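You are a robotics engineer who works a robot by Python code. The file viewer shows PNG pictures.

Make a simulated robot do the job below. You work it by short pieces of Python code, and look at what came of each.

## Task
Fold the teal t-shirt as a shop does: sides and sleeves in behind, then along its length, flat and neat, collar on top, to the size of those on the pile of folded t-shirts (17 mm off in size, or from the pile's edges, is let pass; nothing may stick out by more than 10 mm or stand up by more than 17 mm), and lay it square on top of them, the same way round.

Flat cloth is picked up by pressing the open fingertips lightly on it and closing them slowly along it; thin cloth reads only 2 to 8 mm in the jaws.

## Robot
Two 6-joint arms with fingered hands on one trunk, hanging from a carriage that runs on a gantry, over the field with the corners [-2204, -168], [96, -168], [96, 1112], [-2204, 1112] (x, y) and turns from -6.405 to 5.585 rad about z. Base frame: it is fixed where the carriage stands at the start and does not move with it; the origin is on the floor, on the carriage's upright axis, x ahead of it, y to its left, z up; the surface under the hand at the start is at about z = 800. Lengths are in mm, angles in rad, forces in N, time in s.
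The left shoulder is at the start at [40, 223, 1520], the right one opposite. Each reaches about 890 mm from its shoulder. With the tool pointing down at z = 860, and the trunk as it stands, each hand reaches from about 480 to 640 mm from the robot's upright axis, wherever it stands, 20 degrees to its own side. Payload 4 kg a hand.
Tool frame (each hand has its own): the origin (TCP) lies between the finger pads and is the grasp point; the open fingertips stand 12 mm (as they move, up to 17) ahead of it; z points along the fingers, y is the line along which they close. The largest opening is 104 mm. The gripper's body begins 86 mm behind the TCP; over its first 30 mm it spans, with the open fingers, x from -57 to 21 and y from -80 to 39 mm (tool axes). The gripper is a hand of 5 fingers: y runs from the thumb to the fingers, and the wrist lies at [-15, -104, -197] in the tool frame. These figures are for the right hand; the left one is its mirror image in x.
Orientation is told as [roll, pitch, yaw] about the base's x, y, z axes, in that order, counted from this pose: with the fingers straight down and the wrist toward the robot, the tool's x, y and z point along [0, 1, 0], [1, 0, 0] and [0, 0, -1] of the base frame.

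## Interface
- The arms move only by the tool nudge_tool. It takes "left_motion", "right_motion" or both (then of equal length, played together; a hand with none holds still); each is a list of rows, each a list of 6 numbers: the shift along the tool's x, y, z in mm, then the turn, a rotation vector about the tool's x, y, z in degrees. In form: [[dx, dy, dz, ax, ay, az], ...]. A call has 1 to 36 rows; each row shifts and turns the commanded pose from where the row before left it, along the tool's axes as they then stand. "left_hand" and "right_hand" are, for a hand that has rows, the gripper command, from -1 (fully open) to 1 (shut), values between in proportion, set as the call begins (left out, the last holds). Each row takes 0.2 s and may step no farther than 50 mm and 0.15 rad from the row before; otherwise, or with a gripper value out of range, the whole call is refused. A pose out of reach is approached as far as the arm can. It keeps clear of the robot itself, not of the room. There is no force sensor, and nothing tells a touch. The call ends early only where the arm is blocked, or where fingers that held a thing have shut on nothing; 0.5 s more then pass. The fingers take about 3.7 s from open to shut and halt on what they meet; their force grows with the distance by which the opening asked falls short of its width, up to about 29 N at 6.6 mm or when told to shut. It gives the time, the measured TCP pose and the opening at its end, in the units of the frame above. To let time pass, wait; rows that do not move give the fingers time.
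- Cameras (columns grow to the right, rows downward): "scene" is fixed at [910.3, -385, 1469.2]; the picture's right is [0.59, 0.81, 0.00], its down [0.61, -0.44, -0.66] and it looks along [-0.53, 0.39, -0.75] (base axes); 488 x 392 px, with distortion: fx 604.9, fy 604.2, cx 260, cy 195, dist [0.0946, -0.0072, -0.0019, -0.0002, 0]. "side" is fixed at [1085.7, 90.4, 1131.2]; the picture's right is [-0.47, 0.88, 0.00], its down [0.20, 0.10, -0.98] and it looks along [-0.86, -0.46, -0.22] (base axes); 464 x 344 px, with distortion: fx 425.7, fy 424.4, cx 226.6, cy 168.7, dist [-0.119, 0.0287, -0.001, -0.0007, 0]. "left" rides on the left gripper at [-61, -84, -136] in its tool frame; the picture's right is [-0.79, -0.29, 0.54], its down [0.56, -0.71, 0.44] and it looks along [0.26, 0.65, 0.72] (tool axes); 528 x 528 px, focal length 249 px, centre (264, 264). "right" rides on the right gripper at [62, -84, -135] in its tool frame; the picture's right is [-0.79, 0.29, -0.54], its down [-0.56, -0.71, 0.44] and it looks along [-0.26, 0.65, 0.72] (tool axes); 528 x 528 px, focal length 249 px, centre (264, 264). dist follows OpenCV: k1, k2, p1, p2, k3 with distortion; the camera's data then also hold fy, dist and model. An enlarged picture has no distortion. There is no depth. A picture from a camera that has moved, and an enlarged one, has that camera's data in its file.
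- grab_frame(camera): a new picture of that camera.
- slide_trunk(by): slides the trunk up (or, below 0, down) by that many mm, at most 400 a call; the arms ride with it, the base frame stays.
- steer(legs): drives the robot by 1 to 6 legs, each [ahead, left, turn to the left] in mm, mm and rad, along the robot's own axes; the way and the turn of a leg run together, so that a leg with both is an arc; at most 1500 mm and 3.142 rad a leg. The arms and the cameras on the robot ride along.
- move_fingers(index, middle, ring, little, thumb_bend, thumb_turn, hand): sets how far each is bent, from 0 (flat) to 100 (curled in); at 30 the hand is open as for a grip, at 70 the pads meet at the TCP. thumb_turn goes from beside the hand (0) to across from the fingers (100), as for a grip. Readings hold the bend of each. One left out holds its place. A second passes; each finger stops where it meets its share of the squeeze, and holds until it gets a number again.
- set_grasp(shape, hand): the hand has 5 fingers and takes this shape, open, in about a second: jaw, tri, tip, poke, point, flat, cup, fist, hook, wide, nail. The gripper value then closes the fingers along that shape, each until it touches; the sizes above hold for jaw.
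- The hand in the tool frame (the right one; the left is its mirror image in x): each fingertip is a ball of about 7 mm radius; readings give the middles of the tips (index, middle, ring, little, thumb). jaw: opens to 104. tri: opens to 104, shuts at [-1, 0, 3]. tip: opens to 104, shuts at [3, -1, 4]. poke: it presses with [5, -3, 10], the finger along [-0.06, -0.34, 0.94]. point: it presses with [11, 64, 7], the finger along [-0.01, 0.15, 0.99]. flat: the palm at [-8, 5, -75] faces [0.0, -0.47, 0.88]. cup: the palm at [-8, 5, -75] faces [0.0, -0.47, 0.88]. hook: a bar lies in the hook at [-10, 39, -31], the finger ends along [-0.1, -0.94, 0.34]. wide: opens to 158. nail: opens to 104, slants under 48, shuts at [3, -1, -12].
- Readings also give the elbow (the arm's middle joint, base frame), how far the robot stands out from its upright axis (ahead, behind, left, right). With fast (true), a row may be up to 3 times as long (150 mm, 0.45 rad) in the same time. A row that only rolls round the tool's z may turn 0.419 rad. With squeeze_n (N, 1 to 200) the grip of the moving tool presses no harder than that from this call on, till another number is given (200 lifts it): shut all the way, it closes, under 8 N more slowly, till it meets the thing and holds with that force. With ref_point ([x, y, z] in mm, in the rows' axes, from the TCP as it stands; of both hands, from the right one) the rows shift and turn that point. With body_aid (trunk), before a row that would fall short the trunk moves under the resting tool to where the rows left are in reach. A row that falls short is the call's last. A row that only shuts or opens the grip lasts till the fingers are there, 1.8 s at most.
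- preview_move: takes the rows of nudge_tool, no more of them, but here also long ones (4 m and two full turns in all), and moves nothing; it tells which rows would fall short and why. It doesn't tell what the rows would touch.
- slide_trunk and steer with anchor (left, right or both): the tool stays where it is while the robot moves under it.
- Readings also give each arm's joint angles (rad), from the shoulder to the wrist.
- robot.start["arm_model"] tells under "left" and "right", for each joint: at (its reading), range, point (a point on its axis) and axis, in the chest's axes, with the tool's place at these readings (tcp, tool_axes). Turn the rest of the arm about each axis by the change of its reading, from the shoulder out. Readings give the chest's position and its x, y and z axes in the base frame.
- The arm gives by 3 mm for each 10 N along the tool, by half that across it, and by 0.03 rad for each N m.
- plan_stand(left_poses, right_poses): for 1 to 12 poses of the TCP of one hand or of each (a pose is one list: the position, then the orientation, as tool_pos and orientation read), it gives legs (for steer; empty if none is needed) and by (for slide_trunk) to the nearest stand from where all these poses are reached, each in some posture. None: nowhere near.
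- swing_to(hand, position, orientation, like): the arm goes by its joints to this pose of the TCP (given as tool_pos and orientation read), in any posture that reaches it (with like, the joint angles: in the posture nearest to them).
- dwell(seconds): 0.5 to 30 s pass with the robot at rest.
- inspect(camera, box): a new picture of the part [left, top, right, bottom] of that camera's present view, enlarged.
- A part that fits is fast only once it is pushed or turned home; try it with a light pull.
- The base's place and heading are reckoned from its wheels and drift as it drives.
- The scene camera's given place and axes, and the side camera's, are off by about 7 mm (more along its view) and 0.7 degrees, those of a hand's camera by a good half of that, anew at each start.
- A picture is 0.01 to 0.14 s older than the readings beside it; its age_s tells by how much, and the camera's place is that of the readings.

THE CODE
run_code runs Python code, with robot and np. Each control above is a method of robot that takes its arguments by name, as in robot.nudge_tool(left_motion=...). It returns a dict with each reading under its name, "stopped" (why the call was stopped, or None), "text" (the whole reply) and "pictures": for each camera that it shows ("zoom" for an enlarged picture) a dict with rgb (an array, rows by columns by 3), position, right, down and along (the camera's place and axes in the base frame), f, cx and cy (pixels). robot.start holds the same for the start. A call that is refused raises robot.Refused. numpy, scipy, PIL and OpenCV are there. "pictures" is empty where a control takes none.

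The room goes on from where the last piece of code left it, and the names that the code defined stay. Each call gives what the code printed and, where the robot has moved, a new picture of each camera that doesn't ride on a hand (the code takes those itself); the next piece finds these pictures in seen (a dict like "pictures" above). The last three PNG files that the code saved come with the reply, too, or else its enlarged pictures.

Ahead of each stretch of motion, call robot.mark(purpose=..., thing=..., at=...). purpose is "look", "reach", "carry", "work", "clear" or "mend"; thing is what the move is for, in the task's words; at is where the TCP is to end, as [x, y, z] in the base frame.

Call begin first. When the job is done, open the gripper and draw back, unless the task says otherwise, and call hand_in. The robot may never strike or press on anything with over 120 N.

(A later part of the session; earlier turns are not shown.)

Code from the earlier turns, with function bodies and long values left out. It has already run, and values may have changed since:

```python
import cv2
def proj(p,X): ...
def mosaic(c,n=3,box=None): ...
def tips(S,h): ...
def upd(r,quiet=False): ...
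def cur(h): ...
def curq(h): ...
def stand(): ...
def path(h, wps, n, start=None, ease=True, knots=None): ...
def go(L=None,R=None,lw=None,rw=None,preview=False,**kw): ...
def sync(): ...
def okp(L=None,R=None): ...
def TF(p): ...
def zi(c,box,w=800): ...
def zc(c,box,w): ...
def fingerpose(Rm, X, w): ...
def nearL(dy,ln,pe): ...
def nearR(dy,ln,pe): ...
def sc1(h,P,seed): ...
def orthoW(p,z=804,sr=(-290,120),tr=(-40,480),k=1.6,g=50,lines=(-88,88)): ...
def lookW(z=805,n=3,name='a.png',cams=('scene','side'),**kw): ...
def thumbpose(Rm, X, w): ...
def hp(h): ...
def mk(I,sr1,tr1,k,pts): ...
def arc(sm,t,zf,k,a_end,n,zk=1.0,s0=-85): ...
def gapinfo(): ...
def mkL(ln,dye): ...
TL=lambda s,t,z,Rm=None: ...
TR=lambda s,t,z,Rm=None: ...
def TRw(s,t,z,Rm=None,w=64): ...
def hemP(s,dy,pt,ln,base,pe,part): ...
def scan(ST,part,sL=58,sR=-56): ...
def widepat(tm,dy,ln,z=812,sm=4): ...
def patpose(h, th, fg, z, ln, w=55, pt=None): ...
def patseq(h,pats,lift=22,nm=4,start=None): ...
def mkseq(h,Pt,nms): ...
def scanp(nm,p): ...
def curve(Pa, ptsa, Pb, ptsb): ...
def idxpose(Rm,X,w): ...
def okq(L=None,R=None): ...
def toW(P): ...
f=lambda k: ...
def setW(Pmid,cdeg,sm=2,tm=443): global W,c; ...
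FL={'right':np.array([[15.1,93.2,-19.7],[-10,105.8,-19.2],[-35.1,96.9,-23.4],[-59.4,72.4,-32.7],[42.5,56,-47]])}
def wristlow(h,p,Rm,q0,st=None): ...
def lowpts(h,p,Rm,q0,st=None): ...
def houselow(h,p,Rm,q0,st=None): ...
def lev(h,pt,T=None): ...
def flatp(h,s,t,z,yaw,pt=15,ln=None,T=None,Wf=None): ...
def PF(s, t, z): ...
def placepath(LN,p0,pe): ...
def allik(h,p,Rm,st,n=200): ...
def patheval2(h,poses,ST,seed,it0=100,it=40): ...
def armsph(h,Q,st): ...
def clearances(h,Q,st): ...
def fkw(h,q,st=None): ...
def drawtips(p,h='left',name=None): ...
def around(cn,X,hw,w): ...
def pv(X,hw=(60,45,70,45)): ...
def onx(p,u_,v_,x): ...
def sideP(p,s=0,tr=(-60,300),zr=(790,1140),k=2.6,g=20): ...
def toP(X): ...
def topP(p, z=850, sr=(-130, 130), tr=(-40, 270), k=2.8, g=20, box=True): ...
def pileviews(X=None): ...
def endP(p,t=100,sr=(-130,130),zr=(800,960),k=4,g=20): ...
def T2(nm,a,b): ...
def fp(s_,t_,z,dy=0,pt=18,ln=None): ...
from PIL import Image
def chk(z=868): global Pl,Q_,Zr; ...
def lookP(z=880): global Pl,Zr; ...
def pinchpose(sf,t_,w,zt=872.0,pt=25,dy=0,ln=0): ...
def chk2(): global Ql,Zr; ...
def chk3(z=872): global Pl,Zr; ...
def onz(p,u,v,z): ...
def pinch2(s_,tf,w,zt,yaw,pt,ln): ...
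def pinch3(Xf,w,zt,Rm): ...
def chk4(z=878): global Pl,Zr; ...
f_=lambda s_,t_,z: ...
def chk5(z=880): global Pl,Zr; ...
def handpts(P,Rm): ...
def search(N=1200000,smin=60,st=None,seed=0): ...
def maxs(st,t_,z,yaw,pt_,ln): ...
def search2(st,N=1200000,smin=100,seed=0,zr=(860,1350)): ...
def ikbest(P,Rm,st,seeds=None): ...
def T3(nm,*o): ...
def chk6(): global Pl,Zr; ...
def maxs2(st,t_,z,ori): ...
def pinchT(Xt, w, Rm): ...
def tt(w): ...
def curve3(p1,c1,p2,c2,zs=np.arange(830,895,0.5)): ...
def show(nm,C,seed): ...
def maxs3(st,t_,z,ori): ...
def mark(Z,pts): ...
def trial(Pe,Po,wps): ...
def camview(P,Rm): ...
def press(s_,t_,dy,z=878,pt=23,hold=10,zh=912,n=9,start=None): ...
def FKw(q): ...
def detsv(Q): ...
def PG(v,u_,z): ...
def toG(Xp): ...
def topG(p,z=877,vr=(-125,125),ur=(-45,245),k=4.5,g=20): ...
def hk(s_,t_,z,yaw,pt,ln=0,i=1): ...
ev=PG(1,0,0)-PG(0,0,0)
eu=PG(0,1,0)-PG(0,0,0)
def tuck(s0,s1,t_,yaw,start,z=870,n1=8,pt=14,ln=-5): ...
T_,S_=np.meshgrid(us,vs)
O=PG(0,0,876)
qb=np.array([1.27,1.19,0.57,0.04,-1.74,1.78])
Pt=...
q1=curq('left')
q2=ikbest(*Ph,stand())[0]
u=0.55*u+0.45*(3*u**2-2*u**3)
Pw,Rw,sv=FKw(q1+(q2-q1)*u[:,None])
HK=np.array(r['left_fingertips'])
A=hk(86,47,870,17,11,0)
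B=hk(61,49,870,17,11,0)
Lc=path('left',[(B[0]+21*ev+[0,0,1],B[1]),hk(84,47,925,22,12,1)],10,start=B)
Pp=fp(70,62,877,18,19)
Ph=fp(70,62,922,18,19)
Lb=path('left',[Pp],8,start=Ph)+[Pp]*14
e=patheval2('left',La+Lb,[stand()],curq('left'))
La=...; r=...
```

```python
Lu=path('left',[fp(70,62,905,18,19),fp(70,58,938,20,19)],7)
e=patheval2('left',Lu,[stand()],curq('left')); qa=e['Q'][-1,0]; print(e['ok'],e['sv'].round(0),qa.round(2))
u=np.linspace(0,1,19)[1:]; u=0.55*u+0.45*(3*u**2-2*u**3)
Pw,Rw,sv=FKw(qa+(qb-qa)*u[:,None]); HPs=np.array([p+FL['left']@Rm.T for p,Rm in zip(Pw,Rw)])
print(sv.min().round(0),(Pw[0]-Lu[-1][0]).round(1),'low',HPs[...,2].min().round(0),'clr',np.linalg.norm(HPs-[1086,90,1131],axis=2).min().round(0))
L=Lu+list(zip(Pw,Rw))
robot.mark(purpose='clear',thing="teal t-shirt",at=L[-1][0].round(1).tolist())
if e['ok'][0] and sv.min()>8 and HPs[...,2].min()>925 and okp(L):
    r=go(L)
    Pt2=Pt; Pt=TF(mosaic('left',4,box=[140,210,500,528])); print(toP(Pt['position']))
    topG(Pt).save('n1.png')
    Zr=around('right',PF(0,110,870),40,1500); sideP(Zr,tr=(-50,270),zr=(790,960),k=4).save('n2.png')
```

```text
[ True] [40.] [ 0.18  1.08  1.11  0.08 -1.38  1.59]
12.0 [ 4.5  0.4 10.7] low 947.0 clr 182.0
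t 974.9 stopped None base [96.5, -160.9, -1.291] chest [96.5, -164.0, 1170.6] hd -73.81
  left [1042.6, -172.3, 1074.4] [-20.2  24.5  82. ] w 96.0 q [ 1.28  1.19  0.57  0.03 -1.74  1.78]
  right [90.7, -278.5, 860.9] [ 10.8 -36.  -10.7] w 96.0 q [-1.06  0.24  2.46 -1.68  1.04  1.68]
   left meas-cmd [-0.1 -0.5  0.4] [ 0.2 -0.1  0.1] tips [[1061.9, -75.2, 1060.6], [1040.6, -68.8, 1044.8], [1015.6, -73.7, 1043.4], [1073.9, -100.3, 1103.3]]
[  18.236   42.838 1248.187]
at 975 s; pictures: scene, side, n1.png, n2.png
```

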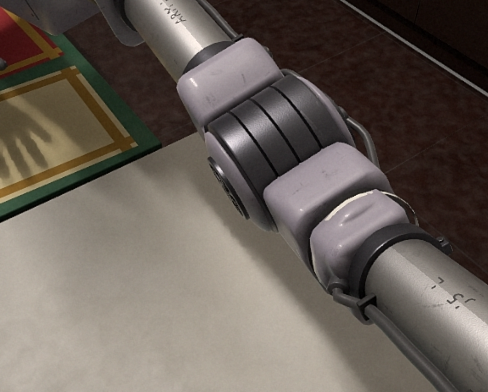

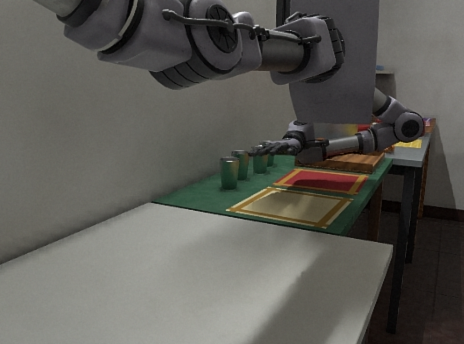

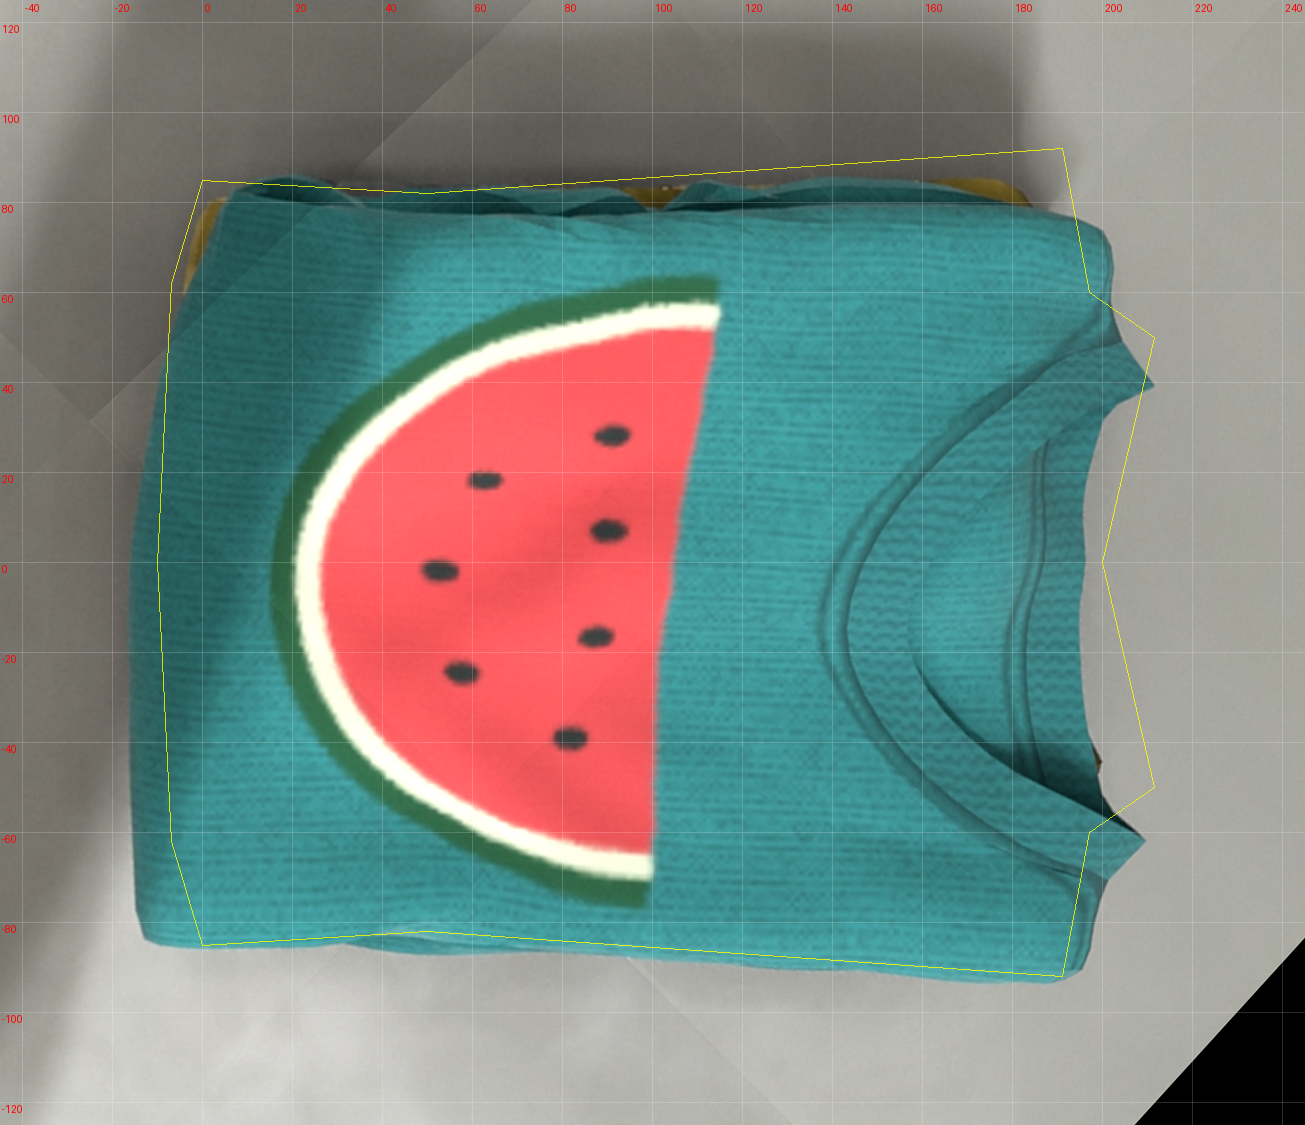

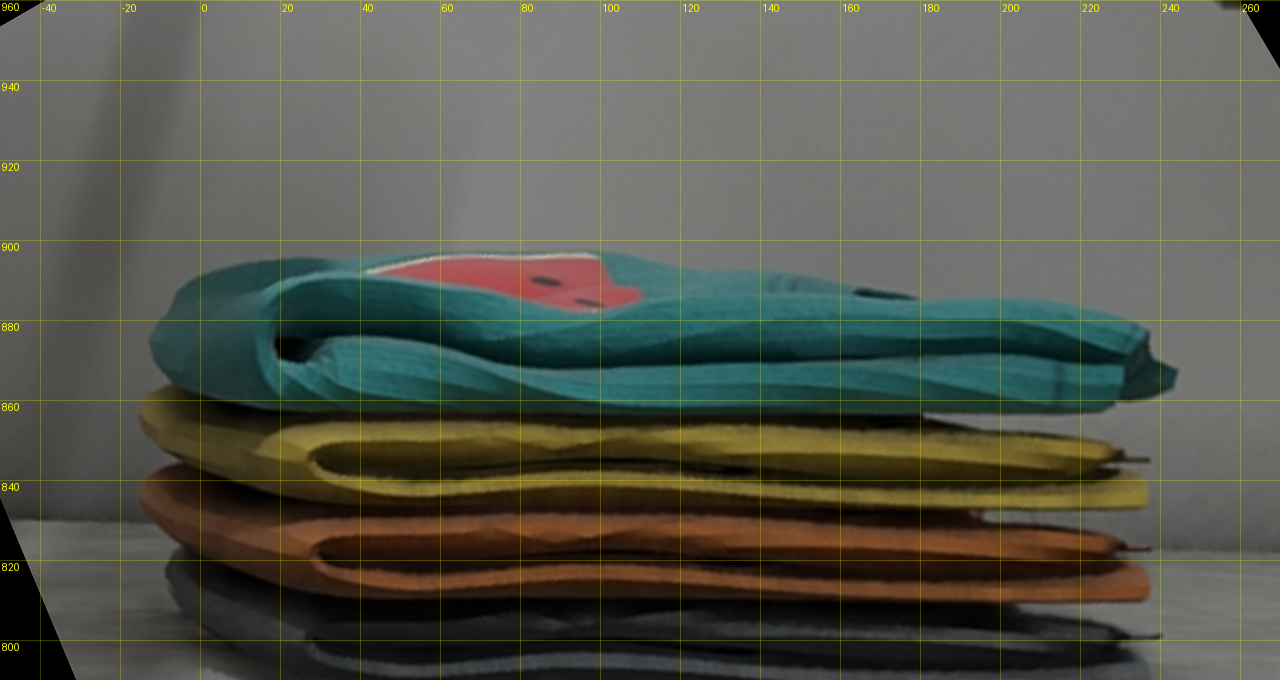

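```python
r=upd(robot.dwell(seconds=4))
Pt3=TF(mosaic('left',4,box=[140,210,500,528]))
for P_ in (Pt,Pt3):
    uv=proj(P_,O+S_[...,None]*ev+T_[...,None]*eu).astype(np.float32); G=cv2.remap(np.ascontiguousarray(P_['rgb']),uv[...,0]-0.5,uv[...,1]-0.5,cv2.INTER_LINEAR).astype(int)
    m=(G[...,1]>G[...,0]+12)&(G[...,2]>G[...,0]+12); print('v',S_[m].min(),S_[m].max(),'u',T_[m].min(),T_[m].max())
Zr=around('right',PF(0,110,870),40,1500); sideP(Zr,tr=(-50,270),zr=(790,960),k=4).save('n2.png')
Z=around('left',PF(-15,100,880),150,1000); Image.fromarray(np.clip(Z['rgb']*1.3,0,255).astype(np.uint8)).save('n1.png')
print(toP(tips(r,'left')).round(0), r['left_shape'], r['left_bend'], r['right_shape'])
```

```text
t 978.9 stopped None base [96.5, -160.9, -1.291] chest [96.4, -164.0, 1170.6] hd -73.81
  left [1042.3, -172.4, 1074.0] [-20.1  24.4  82. ] w 96.0 q [ 1.27  1.18  0.57  0.03 -1.74  1.78]
  right [90.5, -278.5, 860.9] [ 10.8 -35.9 -10.7] w 96.0 q [-1.06  0.24  2.46 -1.68  1.04  1.68]
v -94.0 86.0 u -16.5 211.5
v -94.0 86.5 u -16.5 211.5
[[  57.  -64. 1060.]
 [  37.  -75. 1045.]
 [  12.  -76. 1043.]
 [ -22.  -67. 1056.]
 [  63.  -37. 1103.]] flat [0.0, 0.0, 0.0, 1.0, 70.0, 0.0] flat
at 979 s; pictures: scene, side, n2.png, n1.png
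```

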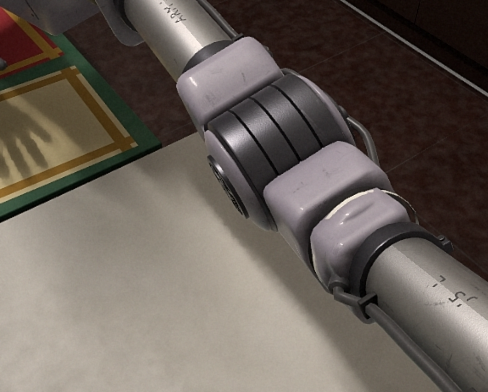

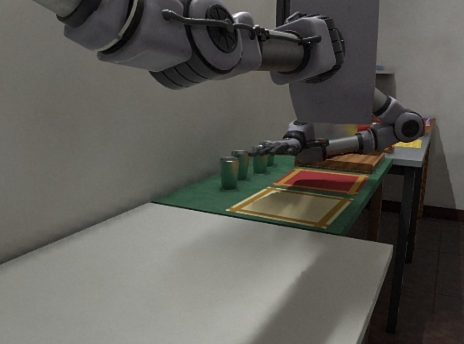

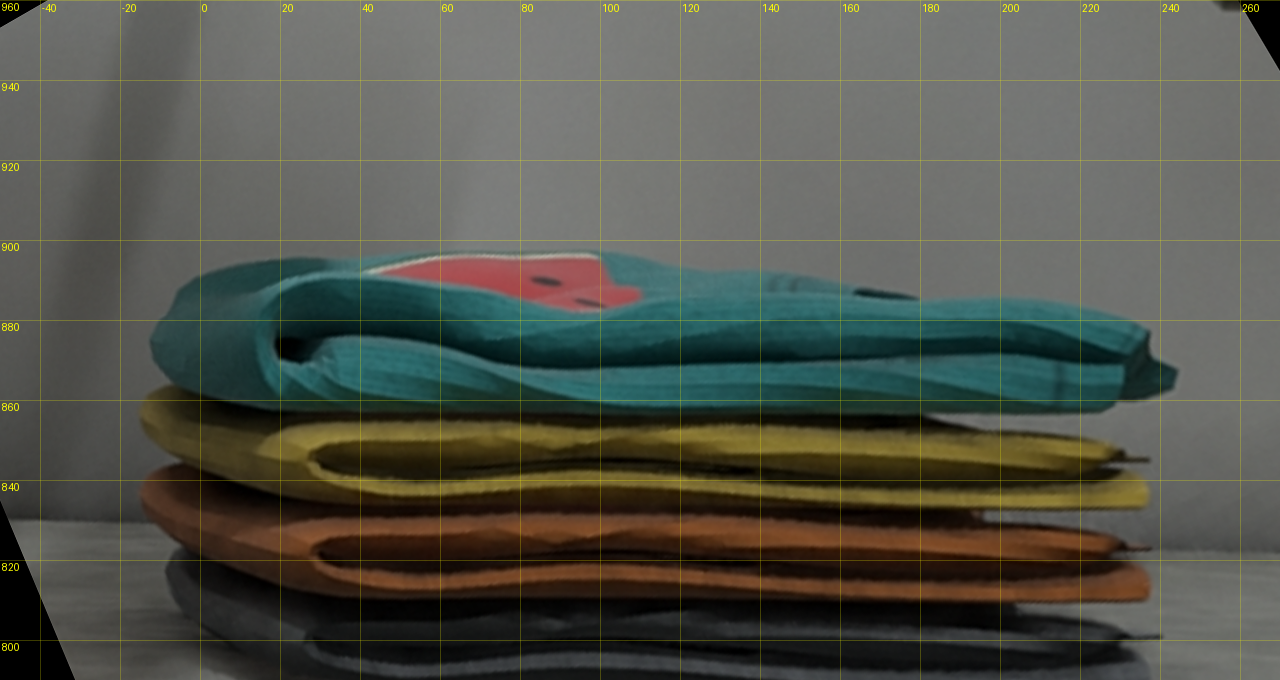

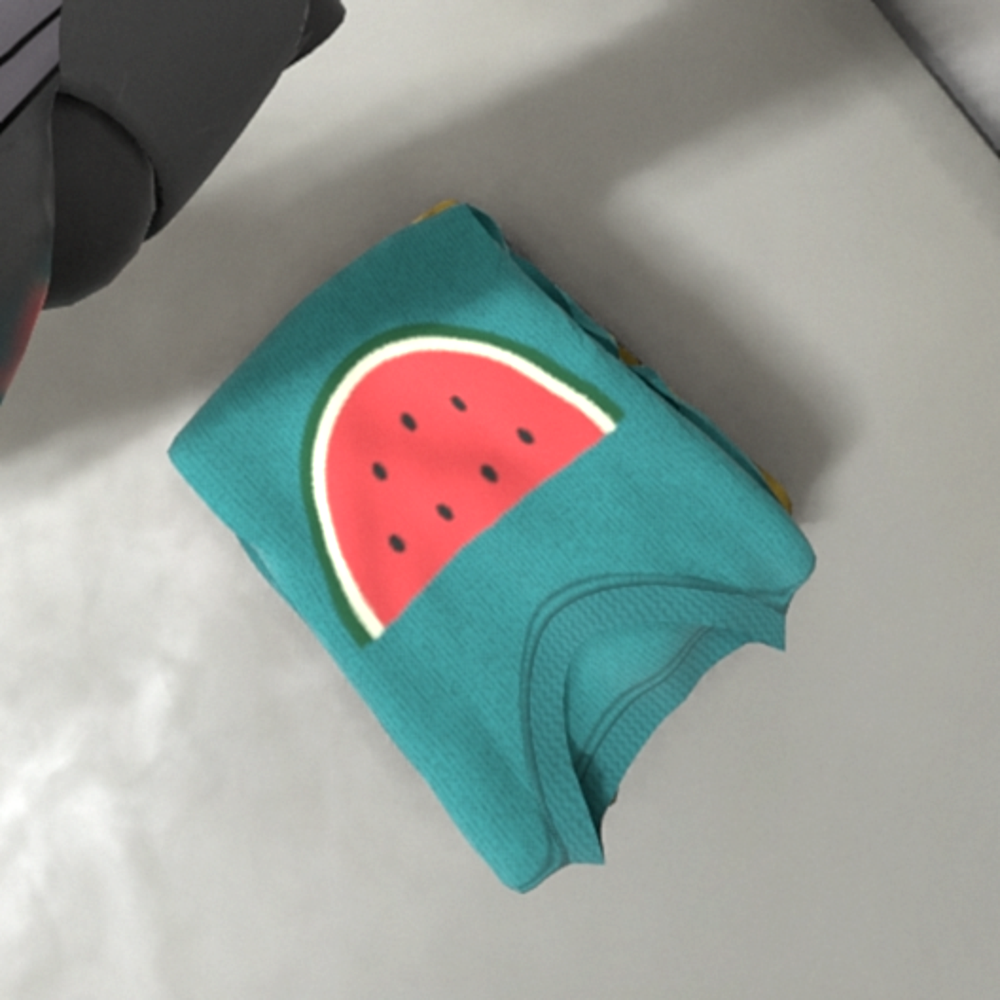

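Request:
hand_in()

```text
Handed in.
```

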